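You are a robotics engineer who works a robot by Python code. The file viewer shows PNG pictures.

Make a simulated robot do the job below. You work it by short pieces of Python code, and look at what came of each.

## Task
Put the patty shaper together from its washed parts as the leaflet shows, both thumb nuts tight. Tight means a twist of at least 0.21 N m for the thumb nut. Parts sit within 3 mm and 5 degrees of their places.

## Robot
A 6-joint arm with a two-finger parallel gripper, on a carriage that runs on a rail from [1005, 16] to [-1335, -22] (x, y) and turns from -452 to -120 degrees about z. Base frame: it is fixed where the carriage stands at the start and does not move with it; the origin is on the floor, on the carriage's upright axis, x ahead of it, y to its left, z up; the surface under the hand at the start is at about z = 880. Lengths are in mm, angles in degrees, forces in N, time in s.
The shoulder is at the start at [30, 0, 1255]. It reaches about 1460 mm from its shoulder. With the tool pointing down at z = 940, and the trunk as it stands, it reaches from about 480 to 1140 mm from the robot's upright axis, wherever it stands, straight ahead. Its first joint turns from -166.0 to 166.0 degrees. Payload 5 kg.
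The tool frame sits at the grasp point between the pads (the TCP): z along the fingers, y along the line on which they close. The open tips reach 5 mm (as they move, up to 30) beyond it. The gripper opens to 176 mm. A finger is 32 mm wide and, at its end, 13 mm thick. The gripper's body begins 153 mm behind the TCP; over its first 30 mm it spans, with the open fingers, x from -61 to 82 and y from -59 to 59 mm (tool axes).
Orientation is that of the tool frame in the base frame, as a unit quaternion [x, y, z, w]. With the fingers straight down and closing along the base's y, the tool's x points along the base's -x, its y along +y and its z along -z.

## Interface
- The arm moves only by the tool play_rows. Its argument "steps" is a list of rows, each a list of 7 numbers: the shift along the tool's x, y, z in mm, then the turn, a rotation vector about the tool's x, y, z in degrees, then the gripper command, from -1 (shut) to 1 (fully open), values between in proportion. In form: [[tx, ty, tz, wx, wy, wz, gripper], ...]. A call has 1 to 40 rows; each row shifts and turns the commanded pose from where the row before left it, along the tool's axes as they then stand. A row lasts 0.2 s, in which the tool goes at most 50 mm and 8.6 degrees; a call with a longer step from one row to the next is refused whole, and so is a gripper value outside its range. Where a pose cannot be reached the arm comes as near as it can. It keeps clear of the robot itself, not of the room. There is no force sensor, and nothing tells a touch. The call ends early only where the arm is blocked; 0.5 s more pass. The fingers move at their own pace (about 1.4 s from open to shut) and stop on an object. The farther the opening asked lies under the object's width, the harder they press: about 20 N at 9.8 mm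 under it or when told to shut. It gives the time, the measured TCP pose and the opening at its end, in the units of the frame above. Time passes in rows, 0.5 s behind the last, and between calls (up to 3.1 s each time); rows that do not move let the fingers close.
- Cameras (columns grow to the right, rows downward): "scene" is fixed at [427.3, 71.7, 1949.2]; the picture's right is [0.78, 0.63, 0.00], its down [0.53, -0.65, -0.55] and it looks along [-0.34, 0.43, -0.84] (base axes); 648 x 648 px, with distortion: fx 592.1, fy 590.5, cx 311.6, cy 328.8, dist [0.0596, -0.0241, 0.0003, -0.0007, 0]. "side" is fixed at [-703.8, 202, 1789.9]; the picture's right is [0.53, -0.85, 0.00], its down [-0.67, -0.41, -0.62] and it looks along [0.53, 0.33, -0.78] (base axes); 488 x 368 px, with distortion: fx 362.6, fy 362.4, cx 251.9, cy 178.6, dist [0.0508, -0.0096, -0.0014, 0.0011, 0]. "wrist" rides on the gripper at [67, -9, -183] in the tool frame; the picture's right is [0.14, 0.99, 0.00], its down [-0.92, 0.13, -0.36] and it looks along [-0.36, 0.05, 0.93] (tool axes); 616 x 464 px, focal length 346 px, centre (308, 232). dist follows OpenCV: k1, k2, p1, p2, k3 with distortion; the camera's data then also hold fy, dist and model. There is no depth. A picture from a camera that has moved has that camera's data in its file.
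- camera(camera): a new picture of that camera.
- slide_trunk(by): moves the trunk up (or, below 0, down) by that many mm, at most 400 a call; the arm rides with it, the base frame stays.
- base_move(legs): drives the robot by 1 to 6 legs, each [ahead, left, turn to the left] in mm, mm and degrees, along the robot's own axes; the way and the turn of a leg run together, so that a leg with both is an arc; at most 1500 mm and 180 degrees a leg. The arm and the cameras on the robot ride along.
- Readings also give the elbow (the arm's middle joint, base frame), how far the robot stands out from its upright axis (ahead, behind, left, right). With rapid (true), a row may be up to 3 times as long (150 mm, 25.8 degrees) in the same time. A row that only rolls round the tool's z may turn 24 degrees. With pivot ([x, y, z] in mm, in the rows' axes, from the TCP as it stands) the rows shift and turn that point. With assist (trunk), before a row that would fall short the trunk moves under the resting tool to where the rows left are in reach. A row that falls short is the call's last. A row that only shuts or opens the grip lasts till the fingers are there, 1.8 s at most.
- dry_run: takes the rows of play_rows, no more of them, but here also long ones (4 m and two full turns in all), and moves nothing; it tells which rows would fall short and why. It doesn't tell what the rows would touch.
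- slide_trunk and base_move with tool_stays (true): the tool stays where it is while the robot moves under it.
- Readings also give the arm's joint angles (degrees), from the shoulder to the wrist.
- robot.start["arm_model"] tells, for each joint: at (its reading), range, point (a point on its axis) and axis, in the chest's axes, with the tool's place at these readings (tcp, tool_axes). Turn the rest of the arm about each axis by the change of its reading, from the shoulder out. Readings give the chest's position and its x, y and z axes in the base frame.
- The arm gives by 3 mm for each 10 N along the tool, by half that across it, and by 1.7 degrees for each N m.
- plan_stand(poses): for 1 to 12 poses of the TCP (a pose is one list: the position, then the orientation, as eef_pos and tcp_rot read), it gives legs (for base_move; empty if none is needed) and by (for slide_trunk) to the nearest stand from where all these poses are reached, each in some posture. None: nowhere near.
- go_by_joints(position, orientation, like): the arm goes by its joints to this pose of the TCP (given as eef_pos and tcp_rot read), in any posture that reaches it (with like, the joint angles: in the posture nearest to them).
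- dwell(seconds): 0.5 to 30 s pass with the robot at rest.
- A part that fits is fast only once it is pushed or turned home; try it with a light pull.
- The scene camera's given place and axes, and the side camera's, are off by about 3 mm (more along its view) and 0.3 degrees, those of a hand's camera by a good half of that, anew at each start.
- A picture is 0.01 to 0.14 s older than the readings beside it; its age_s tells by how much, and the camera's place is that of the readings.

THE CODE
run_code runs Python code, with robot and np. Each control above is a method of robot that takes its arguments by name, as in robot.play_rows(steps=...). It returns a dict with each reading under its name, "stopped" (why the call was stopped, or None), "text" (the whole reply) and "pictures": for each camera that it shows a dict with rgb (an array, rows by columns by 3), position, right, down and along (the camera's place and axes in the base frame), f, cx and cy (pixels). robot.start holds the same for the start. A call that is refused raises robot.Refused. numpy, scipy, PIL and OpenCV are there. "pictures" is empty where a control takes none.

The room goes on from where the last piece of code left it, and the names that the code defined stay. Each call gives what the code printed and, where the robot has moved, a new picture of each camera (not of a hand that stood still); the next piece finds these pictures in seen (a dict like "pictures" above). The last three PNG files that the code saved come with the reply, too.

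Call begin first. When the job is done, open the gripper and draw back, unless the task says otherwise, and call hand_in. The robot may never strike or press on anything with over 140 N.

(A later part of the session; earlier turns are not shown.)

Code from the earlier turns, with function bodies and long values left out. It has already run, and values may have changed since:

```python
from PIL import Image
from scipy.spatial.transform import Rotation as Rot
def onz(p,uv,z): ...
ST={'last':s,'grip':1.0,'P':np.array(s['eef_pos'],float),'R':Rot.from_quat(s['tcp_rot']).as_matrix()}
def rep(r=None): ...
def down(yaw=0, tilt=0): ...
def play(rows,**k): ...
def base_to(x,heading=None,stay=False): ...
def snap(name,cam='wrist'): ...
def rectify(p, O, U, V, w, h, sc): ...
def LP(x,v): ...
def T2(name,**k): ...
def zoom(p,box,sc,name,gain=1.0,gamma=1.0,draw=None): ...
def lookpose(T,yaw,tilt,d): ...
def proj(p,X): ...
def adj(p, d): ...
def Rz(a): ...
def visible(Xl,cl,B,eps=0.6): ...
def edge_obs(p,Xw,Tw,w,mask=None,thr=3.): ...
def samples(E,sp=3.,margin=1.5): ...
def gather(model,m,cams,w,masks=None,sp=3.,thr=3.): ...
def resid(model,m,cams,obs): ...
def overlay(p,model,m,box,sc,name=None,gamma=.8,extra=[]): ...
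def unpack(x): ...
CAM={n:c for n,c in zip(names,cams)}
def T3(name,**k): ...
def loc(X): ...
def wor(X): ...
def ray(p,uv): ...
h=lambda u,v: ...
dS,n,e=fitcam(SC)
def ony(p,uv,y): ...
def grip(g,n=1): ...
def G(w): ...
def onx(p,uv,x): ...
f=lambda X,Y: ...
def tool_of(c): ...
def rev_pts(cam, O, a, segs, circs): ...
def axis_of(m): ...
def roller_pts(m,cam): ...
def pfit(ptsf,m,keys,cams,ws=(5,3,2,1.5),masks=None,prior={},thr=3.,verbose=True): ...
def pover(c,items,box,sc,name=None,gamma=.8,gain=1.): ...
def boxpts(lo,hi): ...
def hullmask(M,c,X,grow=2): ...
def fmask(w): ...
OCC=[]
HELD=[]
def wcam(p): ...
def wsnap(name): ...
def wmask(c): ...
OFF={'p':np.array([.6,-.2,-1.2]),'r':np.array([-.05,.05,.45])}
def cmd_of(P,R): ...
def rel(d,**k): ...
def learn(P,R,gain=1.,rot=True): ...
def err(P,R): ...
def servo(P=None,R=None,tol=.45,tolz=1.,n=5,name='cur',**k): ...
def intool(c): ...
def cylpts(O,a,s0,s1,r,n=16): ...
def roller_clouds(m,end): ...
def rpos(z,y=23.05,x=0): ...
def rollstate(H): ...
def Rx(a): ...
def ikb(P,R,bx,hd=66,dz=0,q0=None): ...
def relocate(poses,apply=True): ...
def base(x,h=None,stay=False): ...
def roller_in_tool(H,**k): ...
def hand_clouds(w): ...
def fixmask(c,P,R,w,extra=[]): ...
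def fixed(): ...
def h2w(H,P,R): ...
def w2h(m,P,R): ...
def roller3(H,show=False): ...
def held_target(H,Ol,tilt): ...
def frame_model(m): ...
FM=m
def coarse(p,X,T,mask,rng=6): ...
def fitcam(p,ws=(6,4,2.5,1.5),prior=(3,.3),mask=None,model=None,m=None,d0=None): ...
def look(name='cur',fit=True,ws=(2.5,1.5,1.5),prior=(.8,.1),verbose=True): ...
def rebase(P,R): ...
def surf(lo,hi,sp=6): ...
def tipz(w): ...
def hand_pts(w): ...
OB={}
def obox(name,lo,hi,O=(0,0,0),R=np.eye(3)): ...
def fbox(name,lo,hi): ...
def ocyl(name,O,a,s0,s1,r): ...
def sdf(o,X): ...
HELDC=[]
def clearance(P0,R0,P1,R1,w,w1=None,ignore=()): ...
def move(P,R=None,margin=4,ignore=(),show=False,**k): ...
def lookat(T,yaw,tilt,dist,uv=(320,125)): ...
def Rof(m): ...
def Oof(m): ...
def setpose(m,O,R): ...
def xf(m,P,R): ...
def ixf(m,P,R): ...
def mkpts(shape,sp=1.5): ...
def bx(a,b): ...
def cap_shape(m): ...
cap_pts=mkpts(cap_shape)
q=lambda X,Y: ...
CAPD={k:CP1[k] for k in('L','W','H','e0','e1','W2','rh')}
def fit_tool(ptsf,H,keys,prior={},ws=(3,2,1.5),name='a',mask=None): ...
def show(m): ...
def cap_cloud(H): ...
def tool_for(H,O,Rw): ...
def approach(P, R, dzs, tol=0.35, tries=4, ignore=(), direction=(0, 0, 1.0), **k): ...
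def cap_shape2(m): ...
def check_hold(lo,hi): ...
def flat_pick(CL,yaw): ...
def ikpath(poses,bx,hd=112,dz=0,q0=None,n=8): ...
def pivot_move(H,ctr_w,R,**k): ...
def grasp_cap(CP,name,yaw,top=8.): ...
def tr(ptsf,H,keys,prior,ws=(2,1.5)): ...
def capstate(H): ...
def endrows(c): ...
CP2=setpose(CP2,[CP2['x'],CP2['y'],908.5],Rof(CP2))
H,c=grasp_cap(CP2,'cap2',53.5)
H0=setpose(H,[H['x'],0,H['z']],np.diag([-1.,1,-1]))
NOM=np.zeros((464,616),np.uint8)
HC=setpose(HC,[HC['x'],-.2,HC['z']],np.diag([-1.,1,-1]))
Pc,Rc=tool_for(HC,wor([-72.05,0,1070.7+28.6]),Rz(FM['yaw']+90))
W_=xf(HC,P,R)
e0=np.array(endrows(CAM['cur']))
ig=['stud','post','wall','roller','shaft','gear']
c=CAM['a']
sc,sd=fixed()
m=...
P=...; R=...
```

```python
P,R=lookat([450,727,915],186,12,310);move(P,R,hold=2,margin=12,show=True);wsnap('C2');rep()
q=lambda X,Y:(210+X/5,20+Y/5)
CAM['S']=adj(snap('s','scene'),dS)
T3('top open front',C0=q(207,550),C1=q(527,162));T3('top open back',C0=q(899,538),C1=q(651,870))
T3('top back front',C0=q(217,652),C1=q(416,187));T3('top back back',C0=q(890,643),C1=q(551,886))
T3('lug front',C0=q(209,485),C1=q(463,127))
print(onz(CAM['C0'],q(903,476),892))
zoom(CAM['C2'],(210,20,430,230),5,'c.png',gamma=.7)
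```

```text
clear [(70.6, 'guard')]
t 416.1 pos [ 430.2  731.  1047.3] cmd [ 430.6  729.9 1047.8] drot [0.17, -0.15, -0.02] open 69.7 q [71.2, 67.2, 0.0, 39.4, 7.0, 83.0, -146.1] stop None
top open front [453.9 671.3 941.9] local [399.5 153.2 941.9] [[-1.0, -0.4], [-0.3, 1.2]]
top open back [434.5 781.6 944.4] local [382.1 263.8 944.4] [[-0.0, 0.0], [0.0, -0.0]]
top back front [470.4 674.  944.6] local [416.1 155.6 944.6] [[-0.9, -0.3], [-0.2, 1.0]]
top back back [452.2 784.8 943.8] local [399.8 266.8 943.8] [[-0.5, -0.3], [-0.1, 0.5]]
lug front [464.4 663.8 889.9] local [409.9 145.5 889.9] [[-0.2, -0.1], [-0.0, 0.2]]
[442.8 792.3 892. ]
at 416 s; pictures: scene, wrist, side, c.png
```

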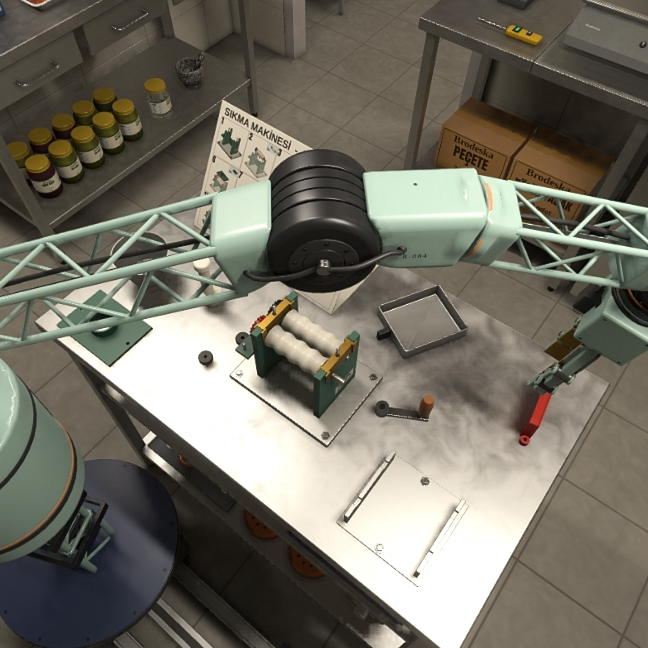

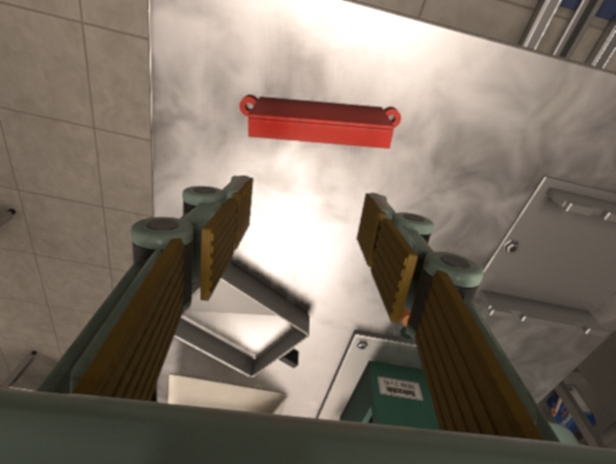

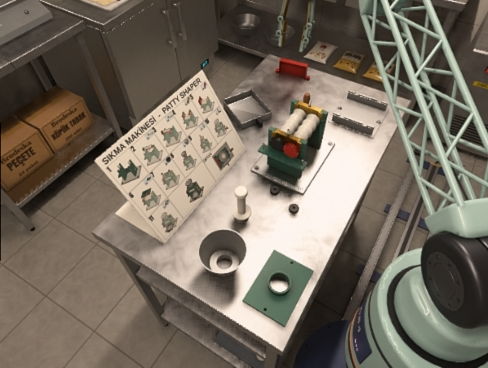

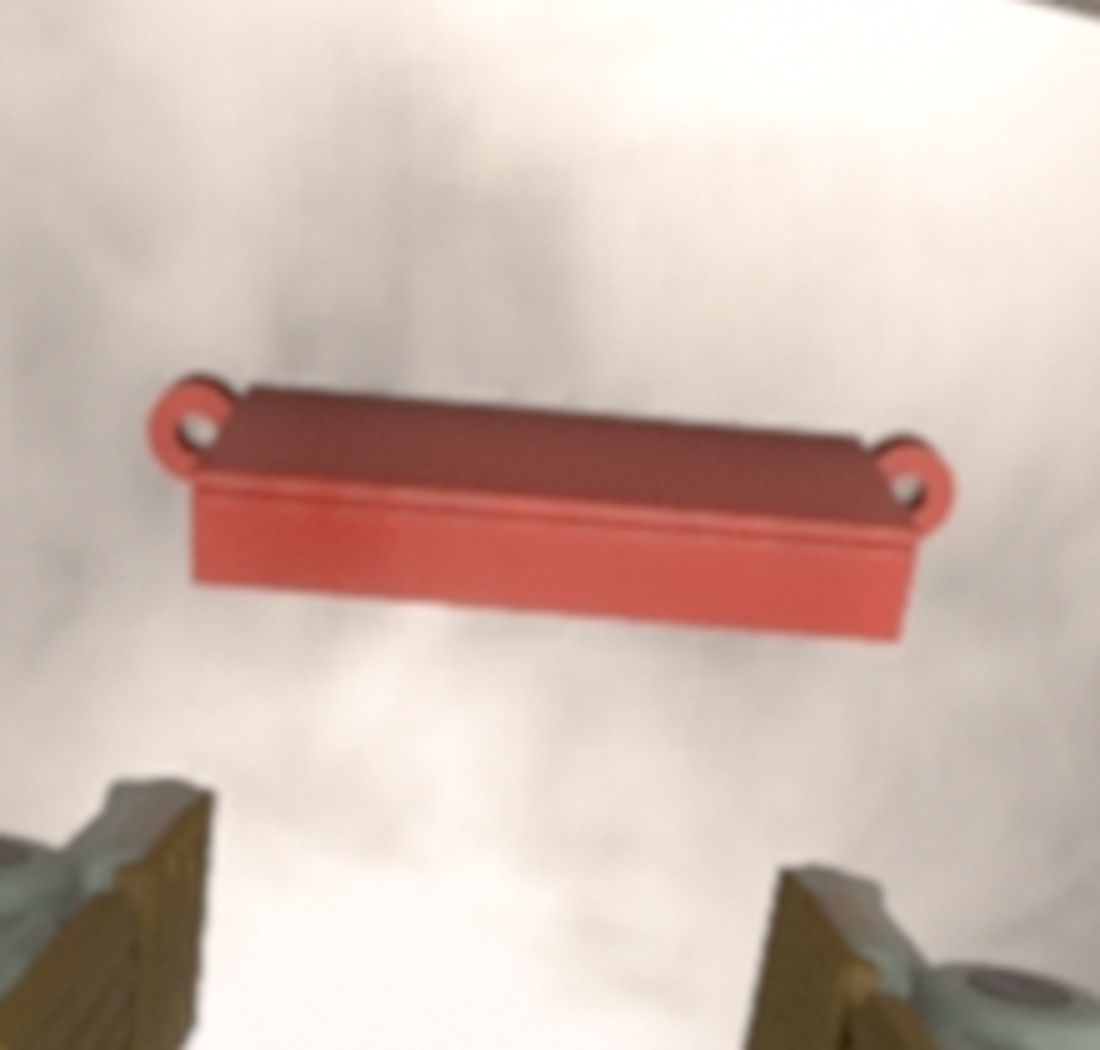

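```python
def guard_shape(m):
    L,x0,x1,H,yl,ro,ri,hl=[m[k] for k in('L','x0','x1','H','yl','ro','ri','hl')];t=2.2
    B=[bx((x0,-L,0),(x0+t,L,H)),bx((x0,-L,H-t),(x1,L,H))];E=[[(x0,-L,H),(x0,L,H)],[(x1,-L,H),(x1,L,H)],[(x0,-L,0),(x0,L,0)]];Cs=[]
    for sy in(-1,1):
        B.append(bx((x0,sy*L,0),(x1,sy*(L-t),H)))
        E+=[[(x0,sy*L,H),(x1,sy*L,H)],[(x0,sy*L,hl+2),(x0,sy*L,H)],[(x1,sy*L,hl+2),(x1,sy*L,H)]]
        Cs+=[((0,sy*yl,hl),ro,36),((0,sy*yl,hl),ri,20)]
    return E,B,Cs
guard_pts=mkpts(guard_shape,2.)
GD=setpose(dict(L=56.2,x0=-8.,x1=9.,H=64.,yl=65.,ro=8.,ri=3.8,hl=10.),[453.6,728,880.3],Rz(189.5))
cs=[CAM['C%d'%i] for i in range(3)]+[CAM['S']];mk=[fmask(70)]*3+[fixmask(CAM['S'],*tool_of(CAM['C2']),70)]
GD=pfit(guard_pts,GD,['x','y','rz','H','hl'],cs,masks=mk,ws=(4,3))
GD=pfit(guard_pts,GD,['x','y','rz','L','x0','x1','H','yl','ro','ri','hl'],cs,masks=mk,ws=(2.5,2,1.5))
W=Image.new('RGB',(1540,1440))
for i,b in enumerate([(230,80,422,170),(270,20,366,200),(230,80,422,170)]): W.paste(pover(cs[i],[(guard_pts,GD)],b,5 if i!=1 else 6),[(0,0),(960,0),(0,460)][i])
W.crop((0,0,1540,1080)).save('a.png')
```

```text
{'x': 453.63, 'y': 727.97, 'rz': 0.02, 'H': 63.26, 'hl': 11.8} n 885 med 0.47
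{'x': 454.27, 'y': 727.82, 'rz': -0.16, 'L': 56.61, 'x0': -7.63, 'x1': 10.07, 'H': 63.21, 'yl': 64.85, 'ro': 8.55, 'ri': 3.66, 'hl': 11.15} n 814 med 0.27
at 416 s; pictures: a.png
```

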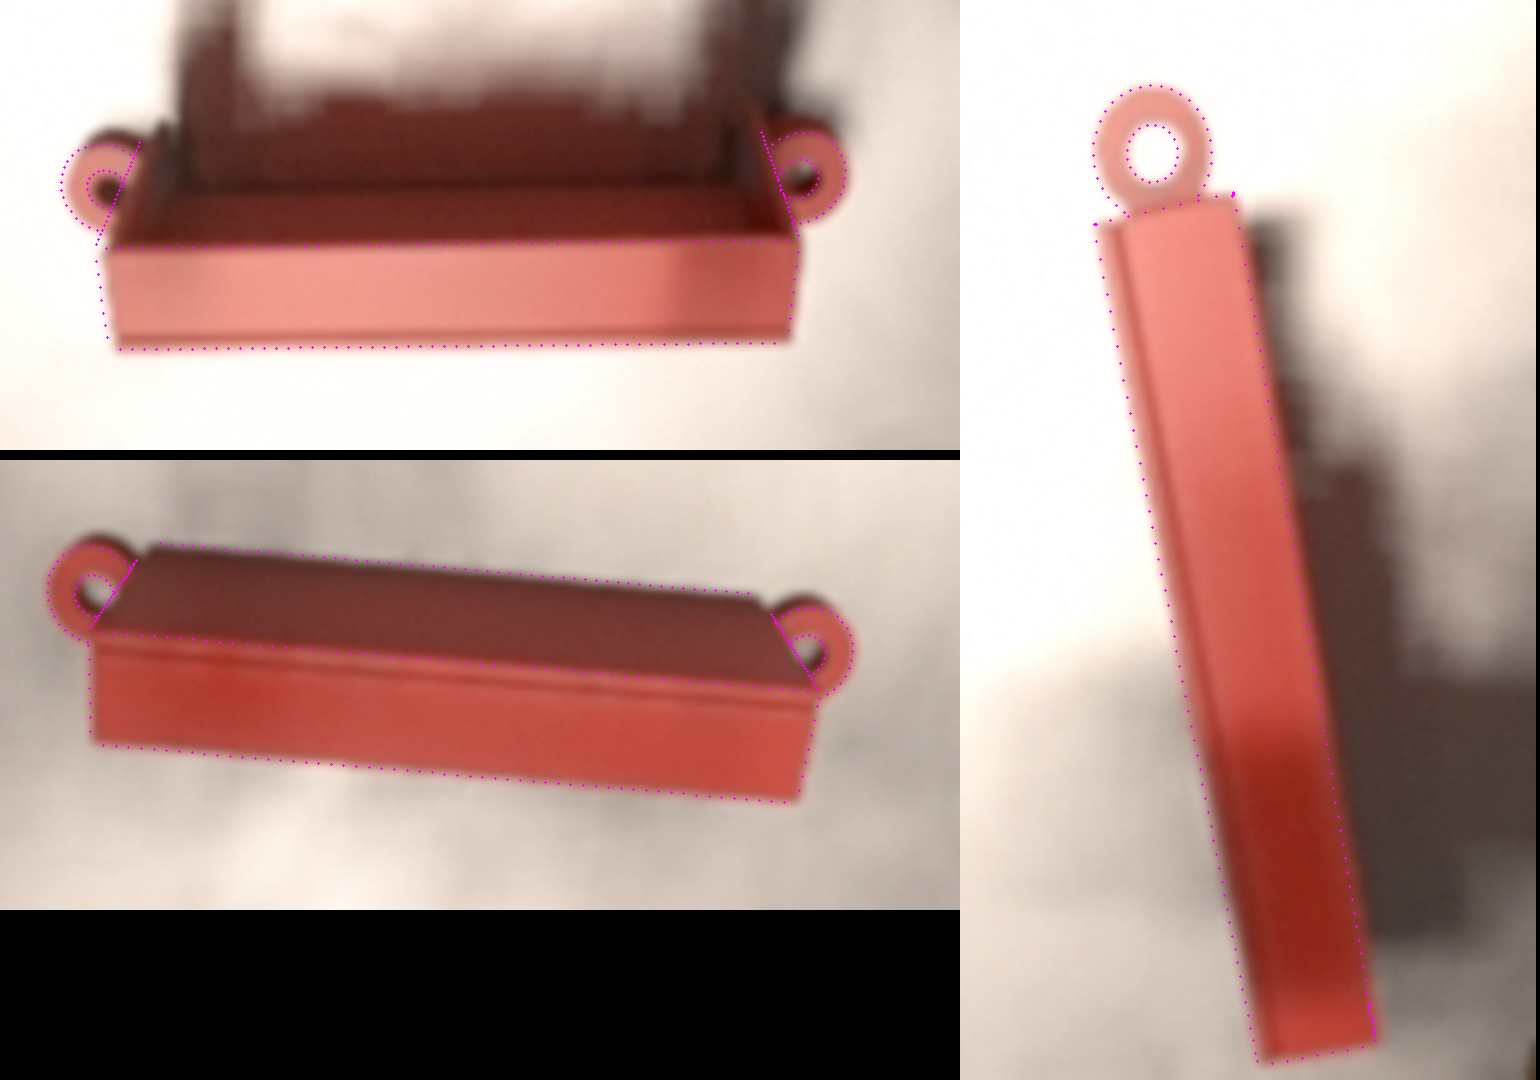

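```python
obox('guard',(-8.5,-74,870),(10.5,74,892),(GD['x'],GD['y'],0),Rof(GD));obox('guard2',(-8,-57,870),(10.5,57,944),(GD['x'],GD['y'],0),Rof(GD))
def gen_grasp(ptsf,M,Hwant,w,names,stages=(40,12,0),keys=('x','y','rz'),ws=(4,3,2,1.5),margin=3):
    # Hwant: wanted pose of the part in the tool; come down the tool's z, re-measuring the part
    m=M
    P,R=tool_for(Hwant,Oof(m),Rof(m));move(P-R[:,2]*(stages[0]+35),R,g=G(w),margin=8,hold=2)
    for i,dz in enumerate(stages):
        P,R=tool_for(Hwant,Oof(m),Rof(m));move(P-R[:,2]*dz,R,step=12 if i==0 else 7,hold=1,ignore=names,margin=margin)
        c=wsnap('a');Pt,Rt=tool_of(c);m=pfit(ptsf,m,list(keys),[c],masks=[fmask(w)],ws=ws,verbose=False);H=ixf(m,Pt,Rt)
        print(' in tool',show(H),'want',np.round(Oof(Hwant)+[0,0,dz],1))
        if dz: learn(Pt,Rt,.8)
    return H,c
HW=setpose(GD,[-2.1,0,23.5-25+63.2],np.diag([-1.,1,-1]))
move([445,728,1040],down(189),g=G(132),margin=10)
H,c=gen_grasp(guard_pts,GD,HW,132,['guard'])
pover(intool(c),[(guard_pts,H)],(160,120,460,300),4,'a.png')
```

```text
in tool ([-2.48, -1.75, 102.09], [-179.99, 0.16, 179.53]) want [ -2.1   0.  101.7]
 in tool ([-2.06, -0.15, 72.78], [179.91, 0.18, 179.99]) want [-2.1  0.  73.7]
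 in tool ([-3.07, 0.28, 62.41], [179.93, 0.14, -179.98]) want [-2.1  0.  61.7]
at 422 s; pictures: scene, wrist, side, a.png
```

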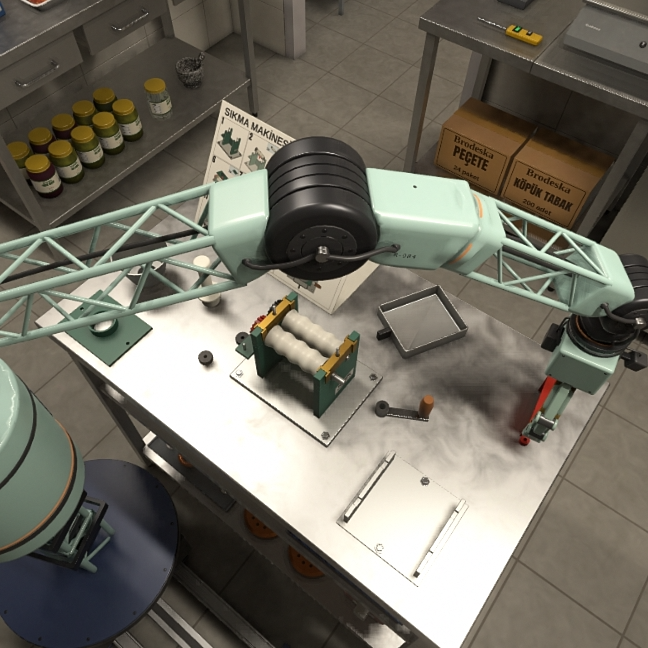

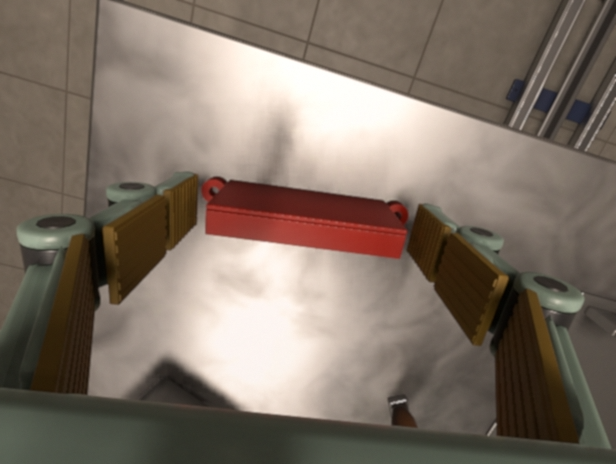

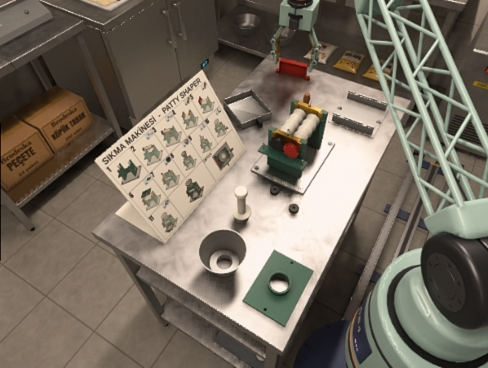

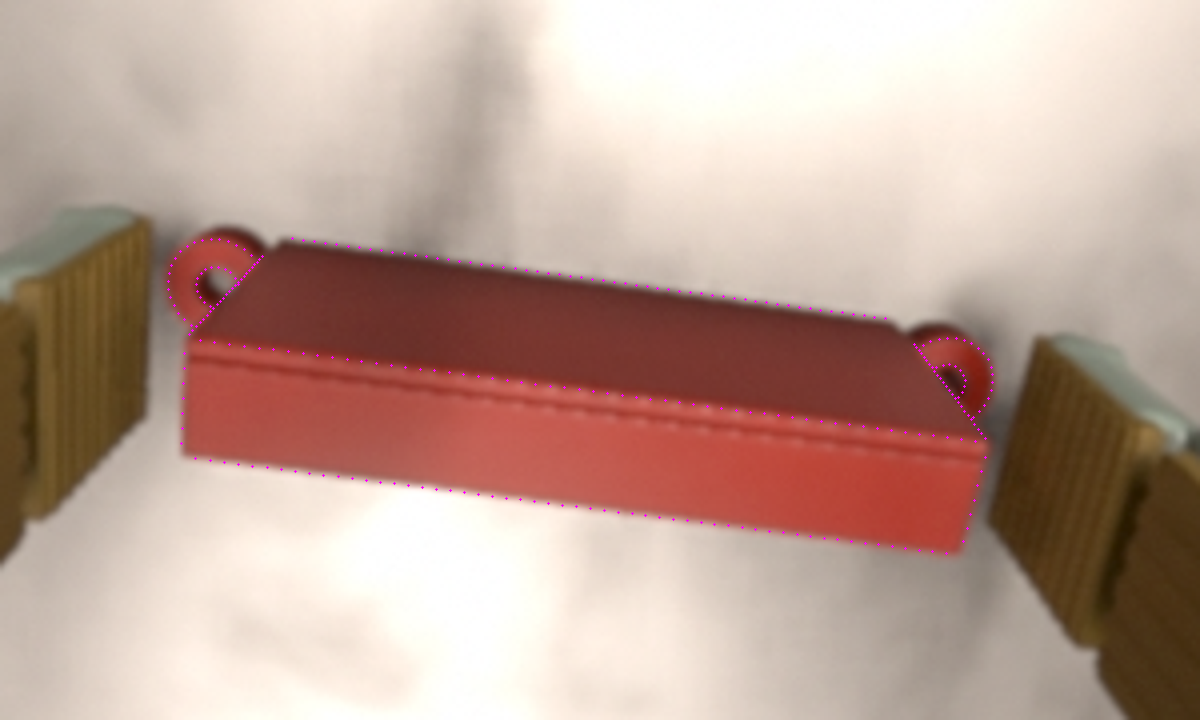

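```python
Hpre=H;print(grip(-1));del OB['guard'],OB['guard2']
rel([0,0,15],step=5,ignore=['table'],hold=1);check_hold(108,116)
GK=['x','y','z','rx','ry','rz'];GP={'z':1,'rx':.5,'ry':1,'rz':1}
HG,t,c=fit_tool(guard_pts,H,GK,prior=GP,ws=(2.5,1.5));print(show(HG))
def guard_cloud(H):
    X=np.vstack([surf((-7.6,-56.6,0),(10,56.6,63.2),6),surf((-8,-73,0),(8,73,11),6)]);return X@Rof(H).T+Oof(H)
HELDC[:]=[guard_cloud(HG)];HELD[:]=[guard_cloud(HG)]
for p_,yw_ in(((420,690,1060),170),((330,600,1160),100),((200,540,1165),30),((-40,510,1165),1)):
    move(p_,down(yw_),step=18,ang=5,margin=10);check_hold(108,116)
    HG,t,c=fit_tool(guard_pts,HG,GK,prior=GP,ws=(2.5,1.5));print(show(HG))
rep();pover(t,[(guard_pts,HG)],(160,120,460,300),4,'a.png')
```

```text
114.0
{'x': -3.01, 'y': 0.09, 'z': 61.62, 'rx': 0.07, 'ry': -0.33, 'rz': 0.05} n 184 med 0.09
([-3.01, 0.09, 61.62], [-180.0, 0.47, 179.98])
{'x': -3.11, 'y': -0.63, 'z': 62.1, 'rx': -0.02, 'ry': -0.27, 'rz': -0.04} n 185 med 0.06
([-3.11, -0.63, 62.1], [179.91, 0.41, -179.93])
{'x': -3.46, 'y': -0.3, 'z': 62.93, 'rx': 0.03, 'ry': -0.41, 'rz': -0.02} n 189 med 0.09
([-3.46, -0.3, 62.93], [179.96, 0.56, -179.96])
{'x': -3.47, 'y': -0.35, 'z': 62.9, 'rx': 0.13, 'ry': -0.17, 'rz': 0.13} n 182 med 0.11
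([-3.47, -0.35, 62.9], [-179.94, 0.31, 179.89])
{'x': -2.61, 'y': -0.34, 'z': 61.94, 'rx': 0.35, 'ry': 0.26, 'rz': 0.12} n 185 med 0.16
([-2.61, -0.34, 61.94], [-179.72, -0.12, 179.9])
t 436.0 pos [ -40.2  511.6 1163.8] cmd [ -40.3  510.4 1165.4] drot [0.1, -0.28, 0.18] open 114.0 q [51.7, 18.7, 0.0, 126.1, 0.2, 35.2, 59.3] stop None
at 436 s; pictures: scene, wrist, side, a.png
```

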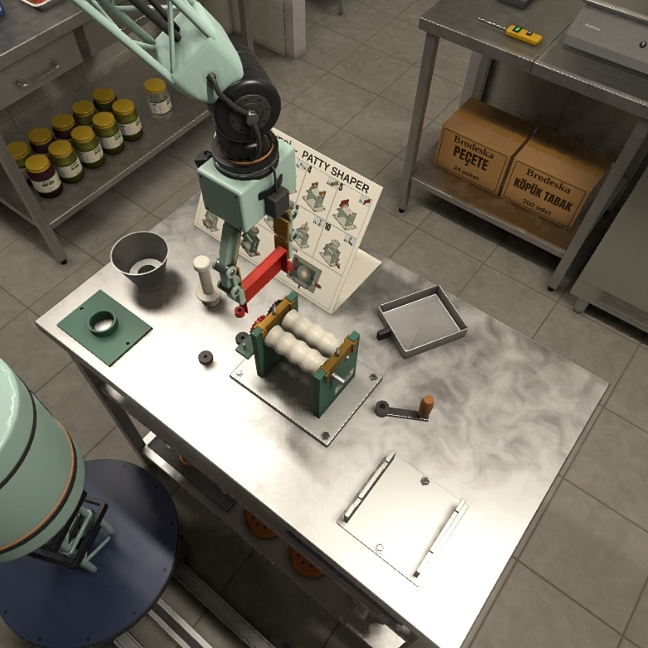

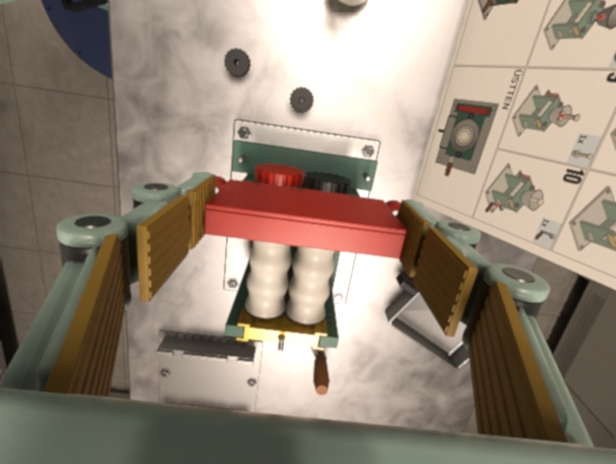

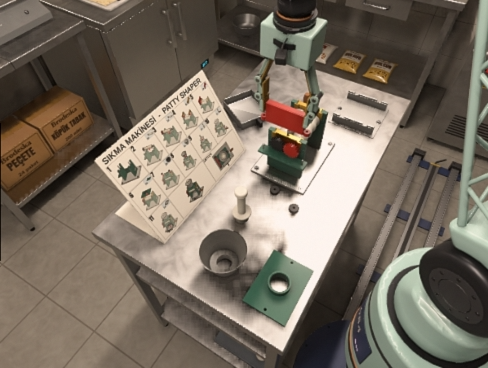

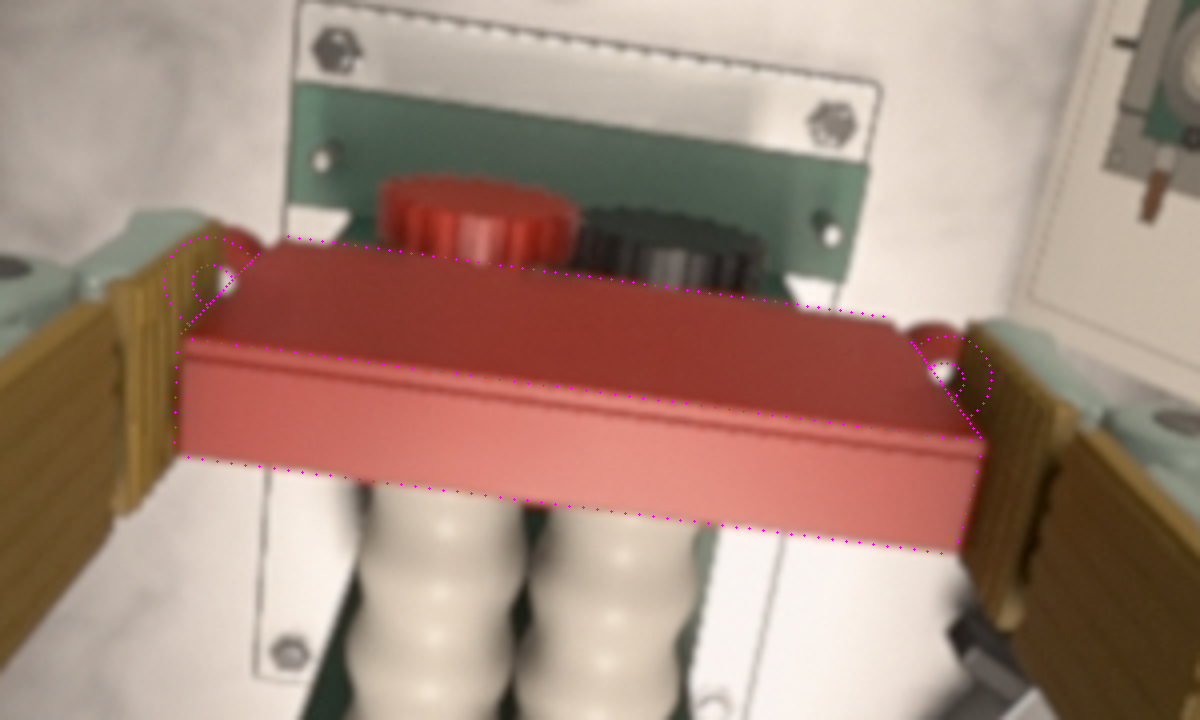

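```python
HG=setpose(HG,[-3.05,-.15,62.2],np.diag([-1.,1,-1])@Rot.from_euler('y',-.15,degrees=True).as_matrix())
HELDC[:]=[np.vstack([surf((-7.6,-56.6,0),(-5.4,56.6,63.2),6),surf((-7.6,-56.6,61),(10,56.6,63.2),6)])@Rof(HG).T+Oof(HG)]
Pg,Rg=tool_for(HG,wor([-96.55,0,980.3]),Rz(FM['yaw']))
def part3(ptsf,H,keys,prior,extra=[],pts=[(0,0,0)]):
    P,R=look(verbose=False);c=CAM['cur'];sc,sd=fixed();w=c['open']
    m=pfit(ptsf,xf(H,P,R),keys,[c,sc,sd],masks=[fmask(w),fixmask(sc,P,R,w,extra),fixmask(sd,P,R,w,[])],prior=prior,ws=(2,1.5,1.2),verbose=False);H2=ixf(m,P,R)
    print('err',*[np.round(e,2).tolist() for e in err(P,R)],'hand',show(H2),'at',[np.round(loc(Oof(m)+Rof(m)@np.array(p,float)),1).tolist() for p in pts],ST['fit']);return H2,m,P,R,sc,sd
P,R=approach(Pg,Rg,[90,70],tol=1.2,tries=1)
H2,m,P,R,sc,sd=part3(guard_pts,HG,GK,{'x':1,'y':1,**GP},pts=[(0,-65,0),(0,65,0)])
W=Image.new('RGB',(1600,900));W.paste(pover(sc,[(guard_pts,m)],(210,250,310,360),8),(0,0));W.paste(pover(sd,[(guard_pts,m)],(250,90,330,180),10),(800,0));W.save('a.png')
overlay(CAM['cur'],frame_model,FM,(140,80,480,400),3,'b.png')
```

```text
dz 90 err [0.68, 1.57, -1.92] [0.11, 0.06, 0.33] ([-0.01, 0.61, 0.73], 204, np.float64(0.27))
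 dz 70 err [0.22, 1.29, -0.1] [0.09, 0.13, -0.14] ([-0.3, 0.07, 0.82], 193, np.float64(0.23))
 dz 70 err [-0.18, -0.51, 0.7] [0.16, 0.13, -0.08] ([-0.18, 1.68, -0.51], 195, np.float64(0.21))
err [-0.18, -0.5, 0.72] [0.16, 0.13, -0.08] hand ([-2.9, -0.43, 63.65], [179.99, -0.43, 179.98]) at [[-97.1, -65.6, 1049.4], [-97.0, 64.4, 1049.7]] ([-0.19, 1.69, -0.49], 194, np.float64(0.21))
at 439 s; pictures: scene, wrist, side, a.png, b.png
```

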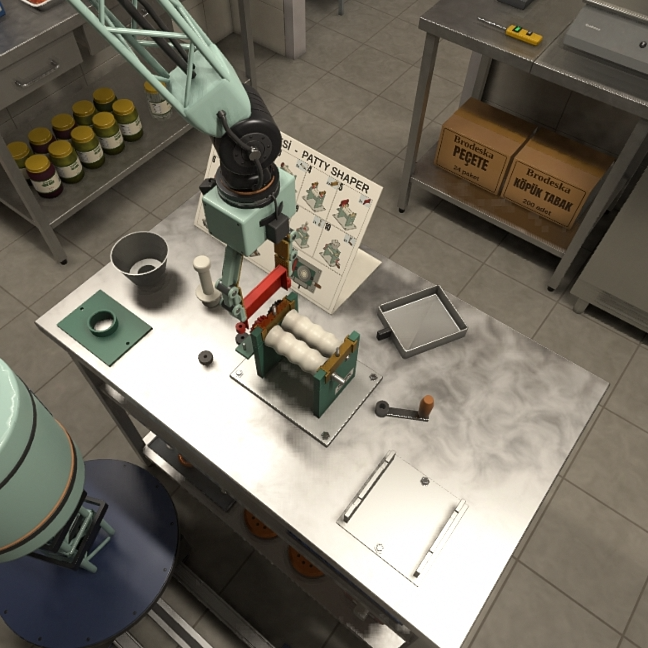

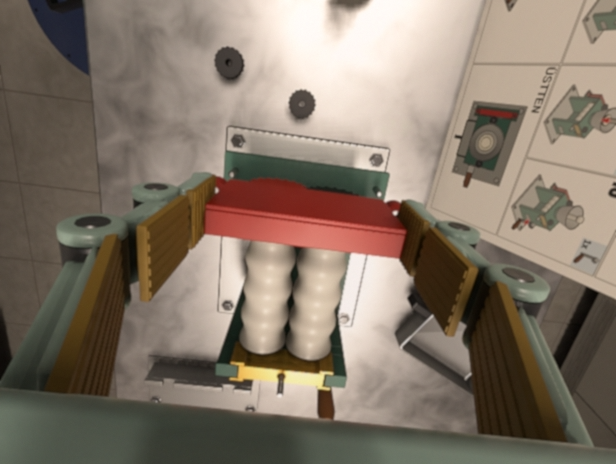

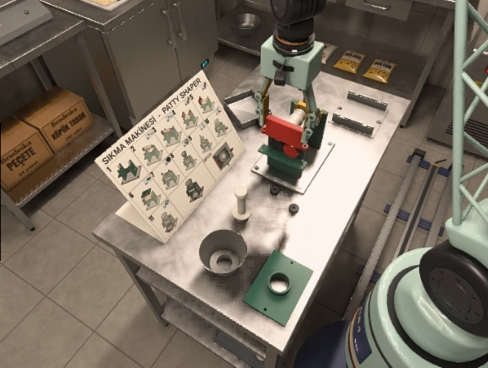

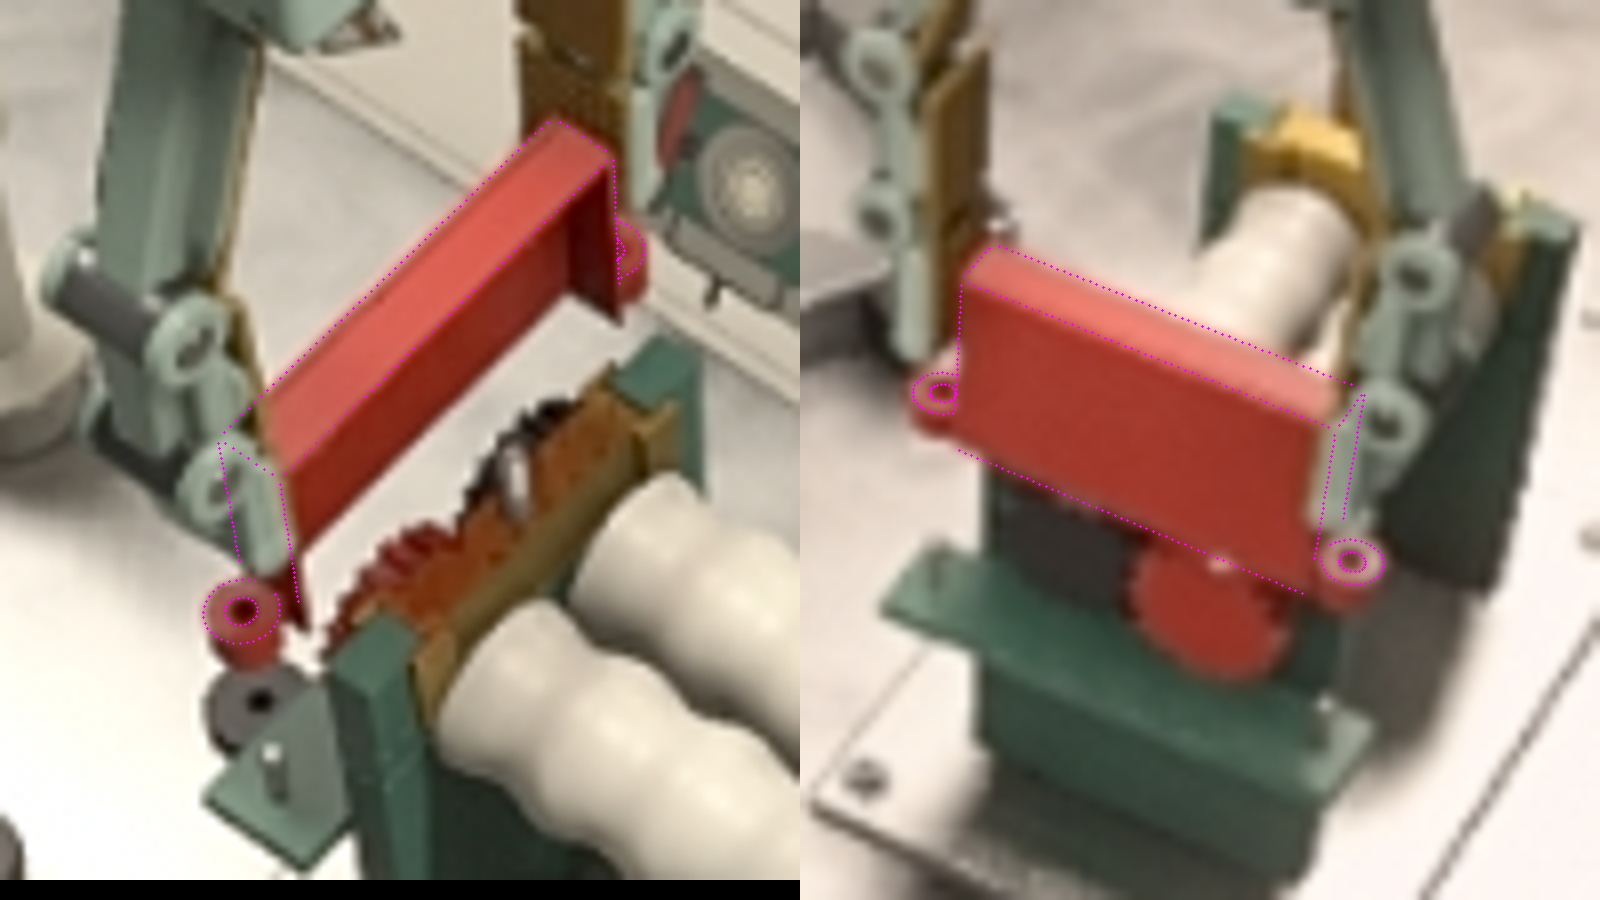

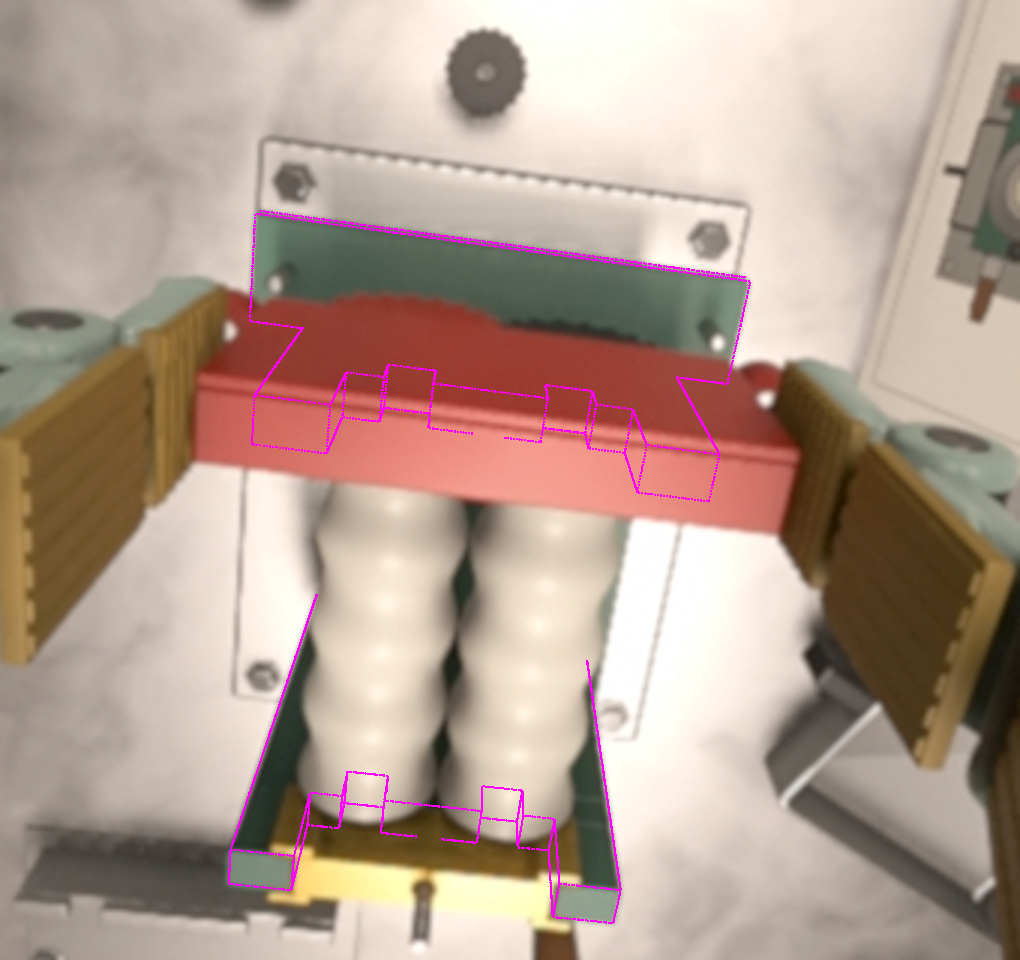

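```python
HG=setpose(HG,[-2.95,-.3,63.],np.diag([-1.,1,-1]))
Pg,Rg=tool_for(HG,wor([-96.55,0,980.3]),Rz(FM['yaw']))
P,R=approach(Pg,Rg,[50,35,27,23],tol=.45,tries=5)
H2,m,P,R,sc,sd=part3(guard_pts,HG,GK,{'x':1,'y':1,**GP},pts=[(0,-65,0),(0,65,0)])
W=Image.new('RGB',(1600,900));W.paste(pover(sc,[(guard_pts,m)],(210,260,310,370),8),(0,0));W.paste(pover(sd,[(guard_pts,m)],(250,100,330,190),10),(800,0));W.save('a.png')
overlay(CAM['cur'],frame_model,FM,(180,130,440,270),5,'b.png',extra=[([wor([-96.5,sy*65,999.7])],(0,255,0)) for sy in(-1,1)])
```

```text
dz 50 err [-0.83, -0.18, 0.11] [-0.31, -0.11, -0.1] ([-0.27, -0.17, 0.76], 163, np.float64(0.17))
 dz 35 err [0.4, -0.3, 1.0] [0.11, 0.32, -0.11] ([-0.99, -0.52, -0.38], 153, np.float64(0.14))
 dz 27 err [-0.2, -0.37, -0.7] [0.05, -0.4, -0.12] ([0.41, -0.43, 0.39], 131, np.float64(0.1))
 dz 23 err [0.92, 0.22, -0.55] [-0.03, 0.48, 0.45] ([-1.11, -0.8, -0.66], 124, np.float64(0.11))
 dz 23 err [-0.85, 0.27, 0.06] [0.16, 0.08, -0.15] ([-0.71, -0.63, -0.93], 122, np.float64(0.12))
 dz 23 err [0.13, 0.03, -0.01] [-0.15, -0.35, -0.1] ([0.68, 0.08, -0.43], 125, np.float64(0.11))
 dz 23 err [0.1, -0.38, 0.06] [0.33, -0.07, -0.1] ([0.14, -1.38, -0.07], 121, np.float64(0.11))
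err [0.1, -0.38, 0.06] [0.33, -0.07, -0.1] hand ([-2.93, -0.43, 63.73], [-179.94, -0.49, -179.97]) at [[-96.5, -65.1, 1002.2], [-96.2, 64.8, 1003.1]] ([0.15, -1.38, -0.07], 121, np.float64(0.12))
at 446 s; pictures: scene, wrist, side, a.png, b.png
```

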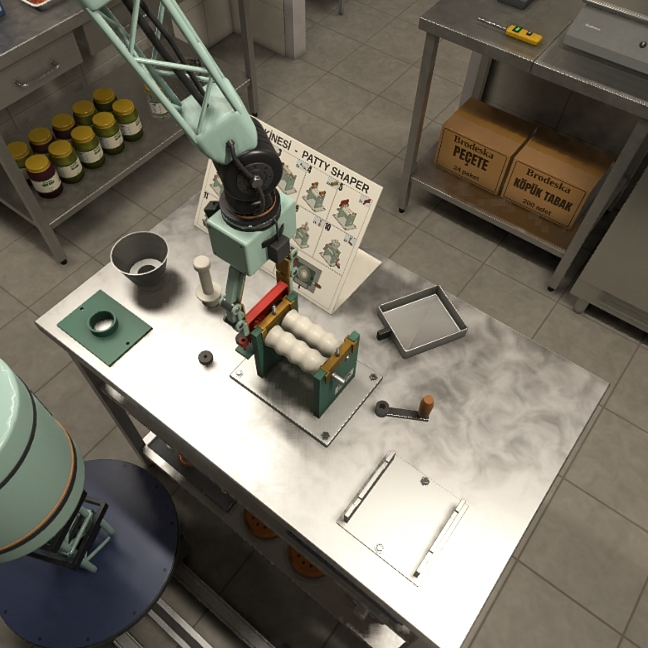

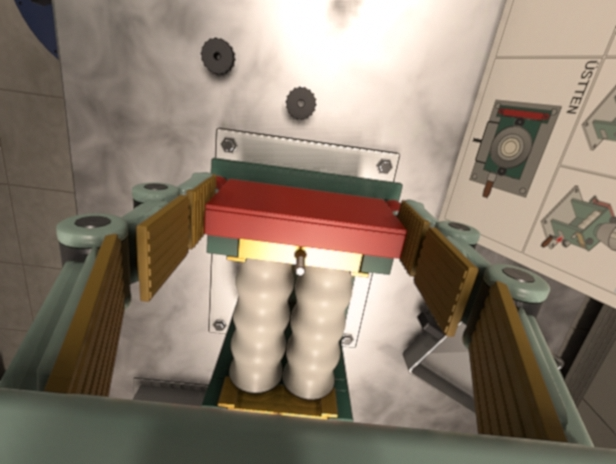

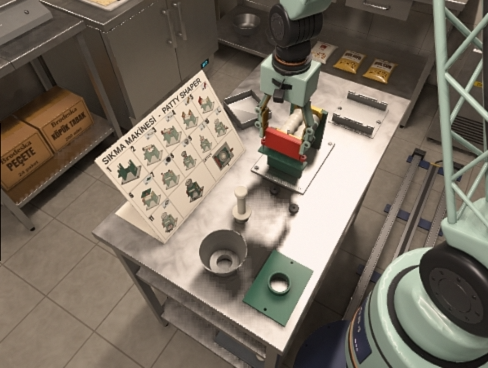

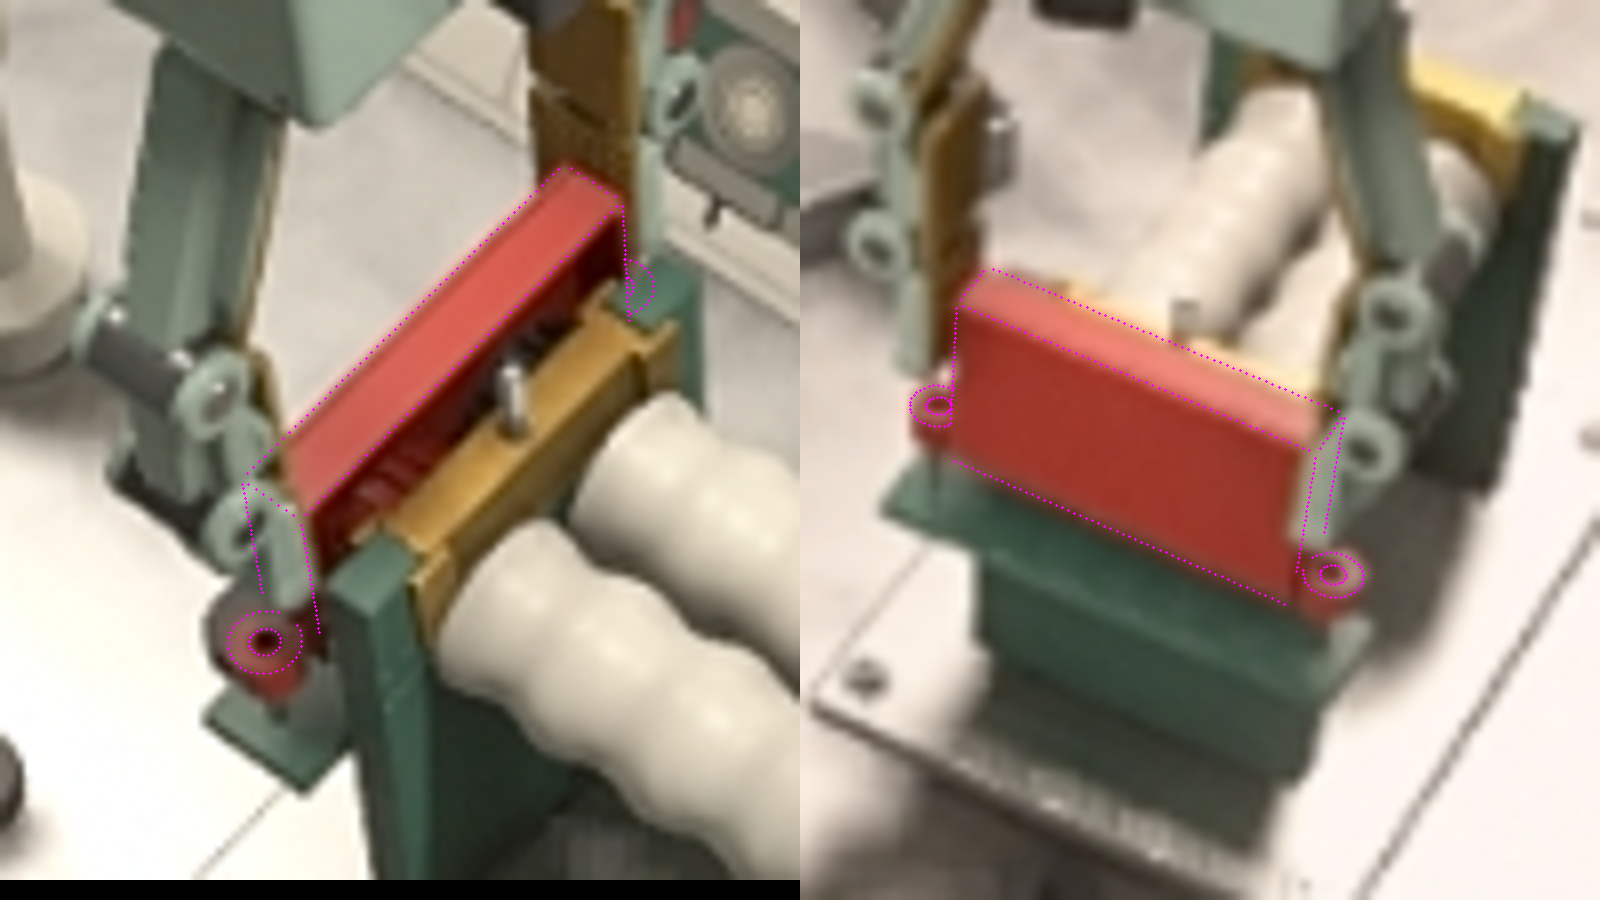

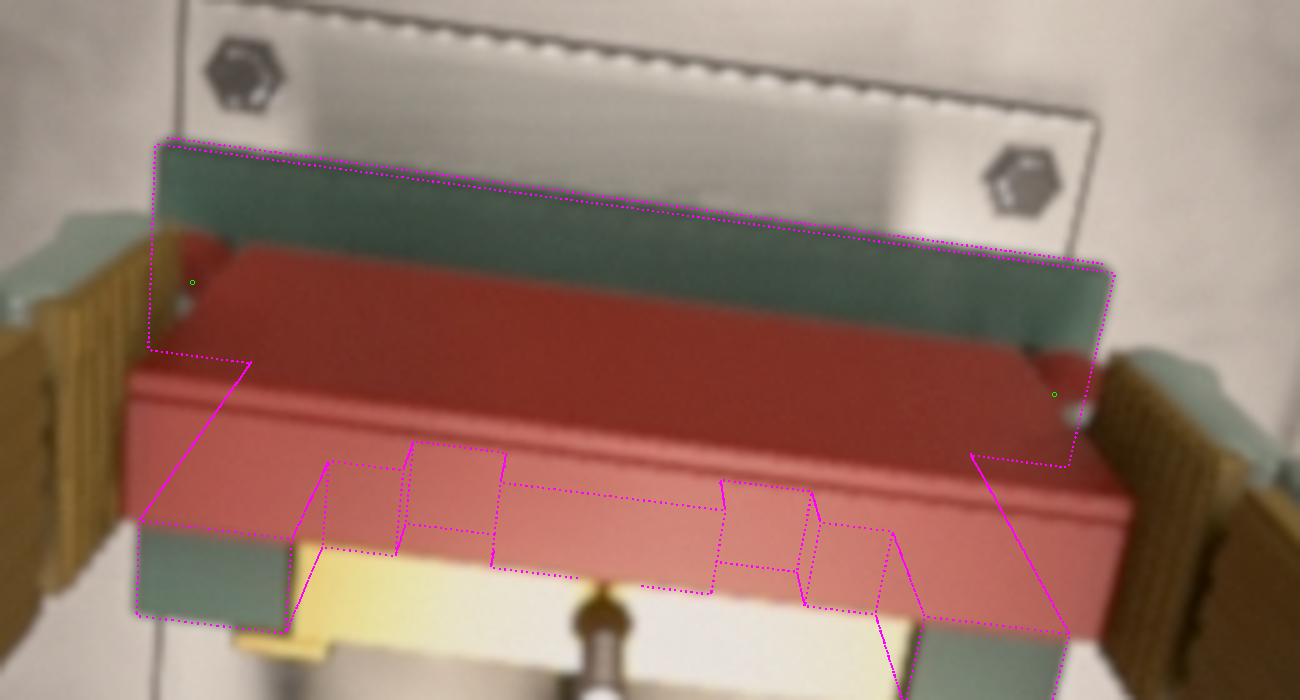

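```python
ig=['stud','post','wall','gear','pin','ledge','cap','shaft'];ok=True
for dz in(-4,-3,-5,-6,-4):
    rel([0,0,dz],step=3,ignore=ig);H2,m,P,R,sc,sd=part3(guard_pts,HG,GK,{'x':1,'y':1,'z':2,'rx':1,'ry':2,'rz':1},pts=[(0,-65,0),(0,65,0)])
    if err(P,R)[0][2]>2.2 or H2['z']<HG['z']-1.7: print('resists');ok=False;break
```

```text
err [0.05, -0.33, -0.74] [0.22, -0.04, -0.11] hand ([-2.88, -0.51, 63.49], [-179.93, -0.39, 179.97]) at [[-96.6, -65.3, 997.7], [-96.4, 64.7, 998.4]] ([-1.05, -0.09, -0.19], 119, np.float64(0.1))
err [-0.12, -0.6, 0.76] [0.36, -0.07, -0.1] hand ([-3.0, -0.53, 63.93], [-179.92, -0.45, 179.99]) at [[-96.7, -65.4, 995.6], [-96.5, 64.6, 996.6]] ([0.14, -0.18, -0.26], 118, np.float64(0.09))
err [-0.17, 0.51, -0.15] [0.13, -0.02, -0.11] hand ([-2.81, -0.6, 63.24], [-179.91, -0.75, 179.94]) at [[-96.9, -64.7, 990.7], [-96.8, 65.3, 991.2]] ([0.13, 0.32, 0.44], 111, np.float64(0.11))
err [0.42, 0.15, -0.51] [0.21, 0.02, -0.05] hand ([-2.91, -0.29, 63.3], [-179.95, -0.33, -179.96]) at [[-96.3, -64.6, 984.2], [-96.1, 65.4, 984.8]] ([-0.34, 0.75, 0.17], 104, np.float64(0.11))
err [0.39, 0.12, 0.02] [0.01, -0.02, -0.02] hand ([-2.9, -0.49, 62.62], [-179.99, -0.43, -179.98]) at [[-96.2, -65.1, 981.7], [-96.1, 64.9, 981.7]] ([-0.41, 0.11, 0.38], 99, np.float64(0.1))
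at 450 s; pictures: scene, wrist, side
```

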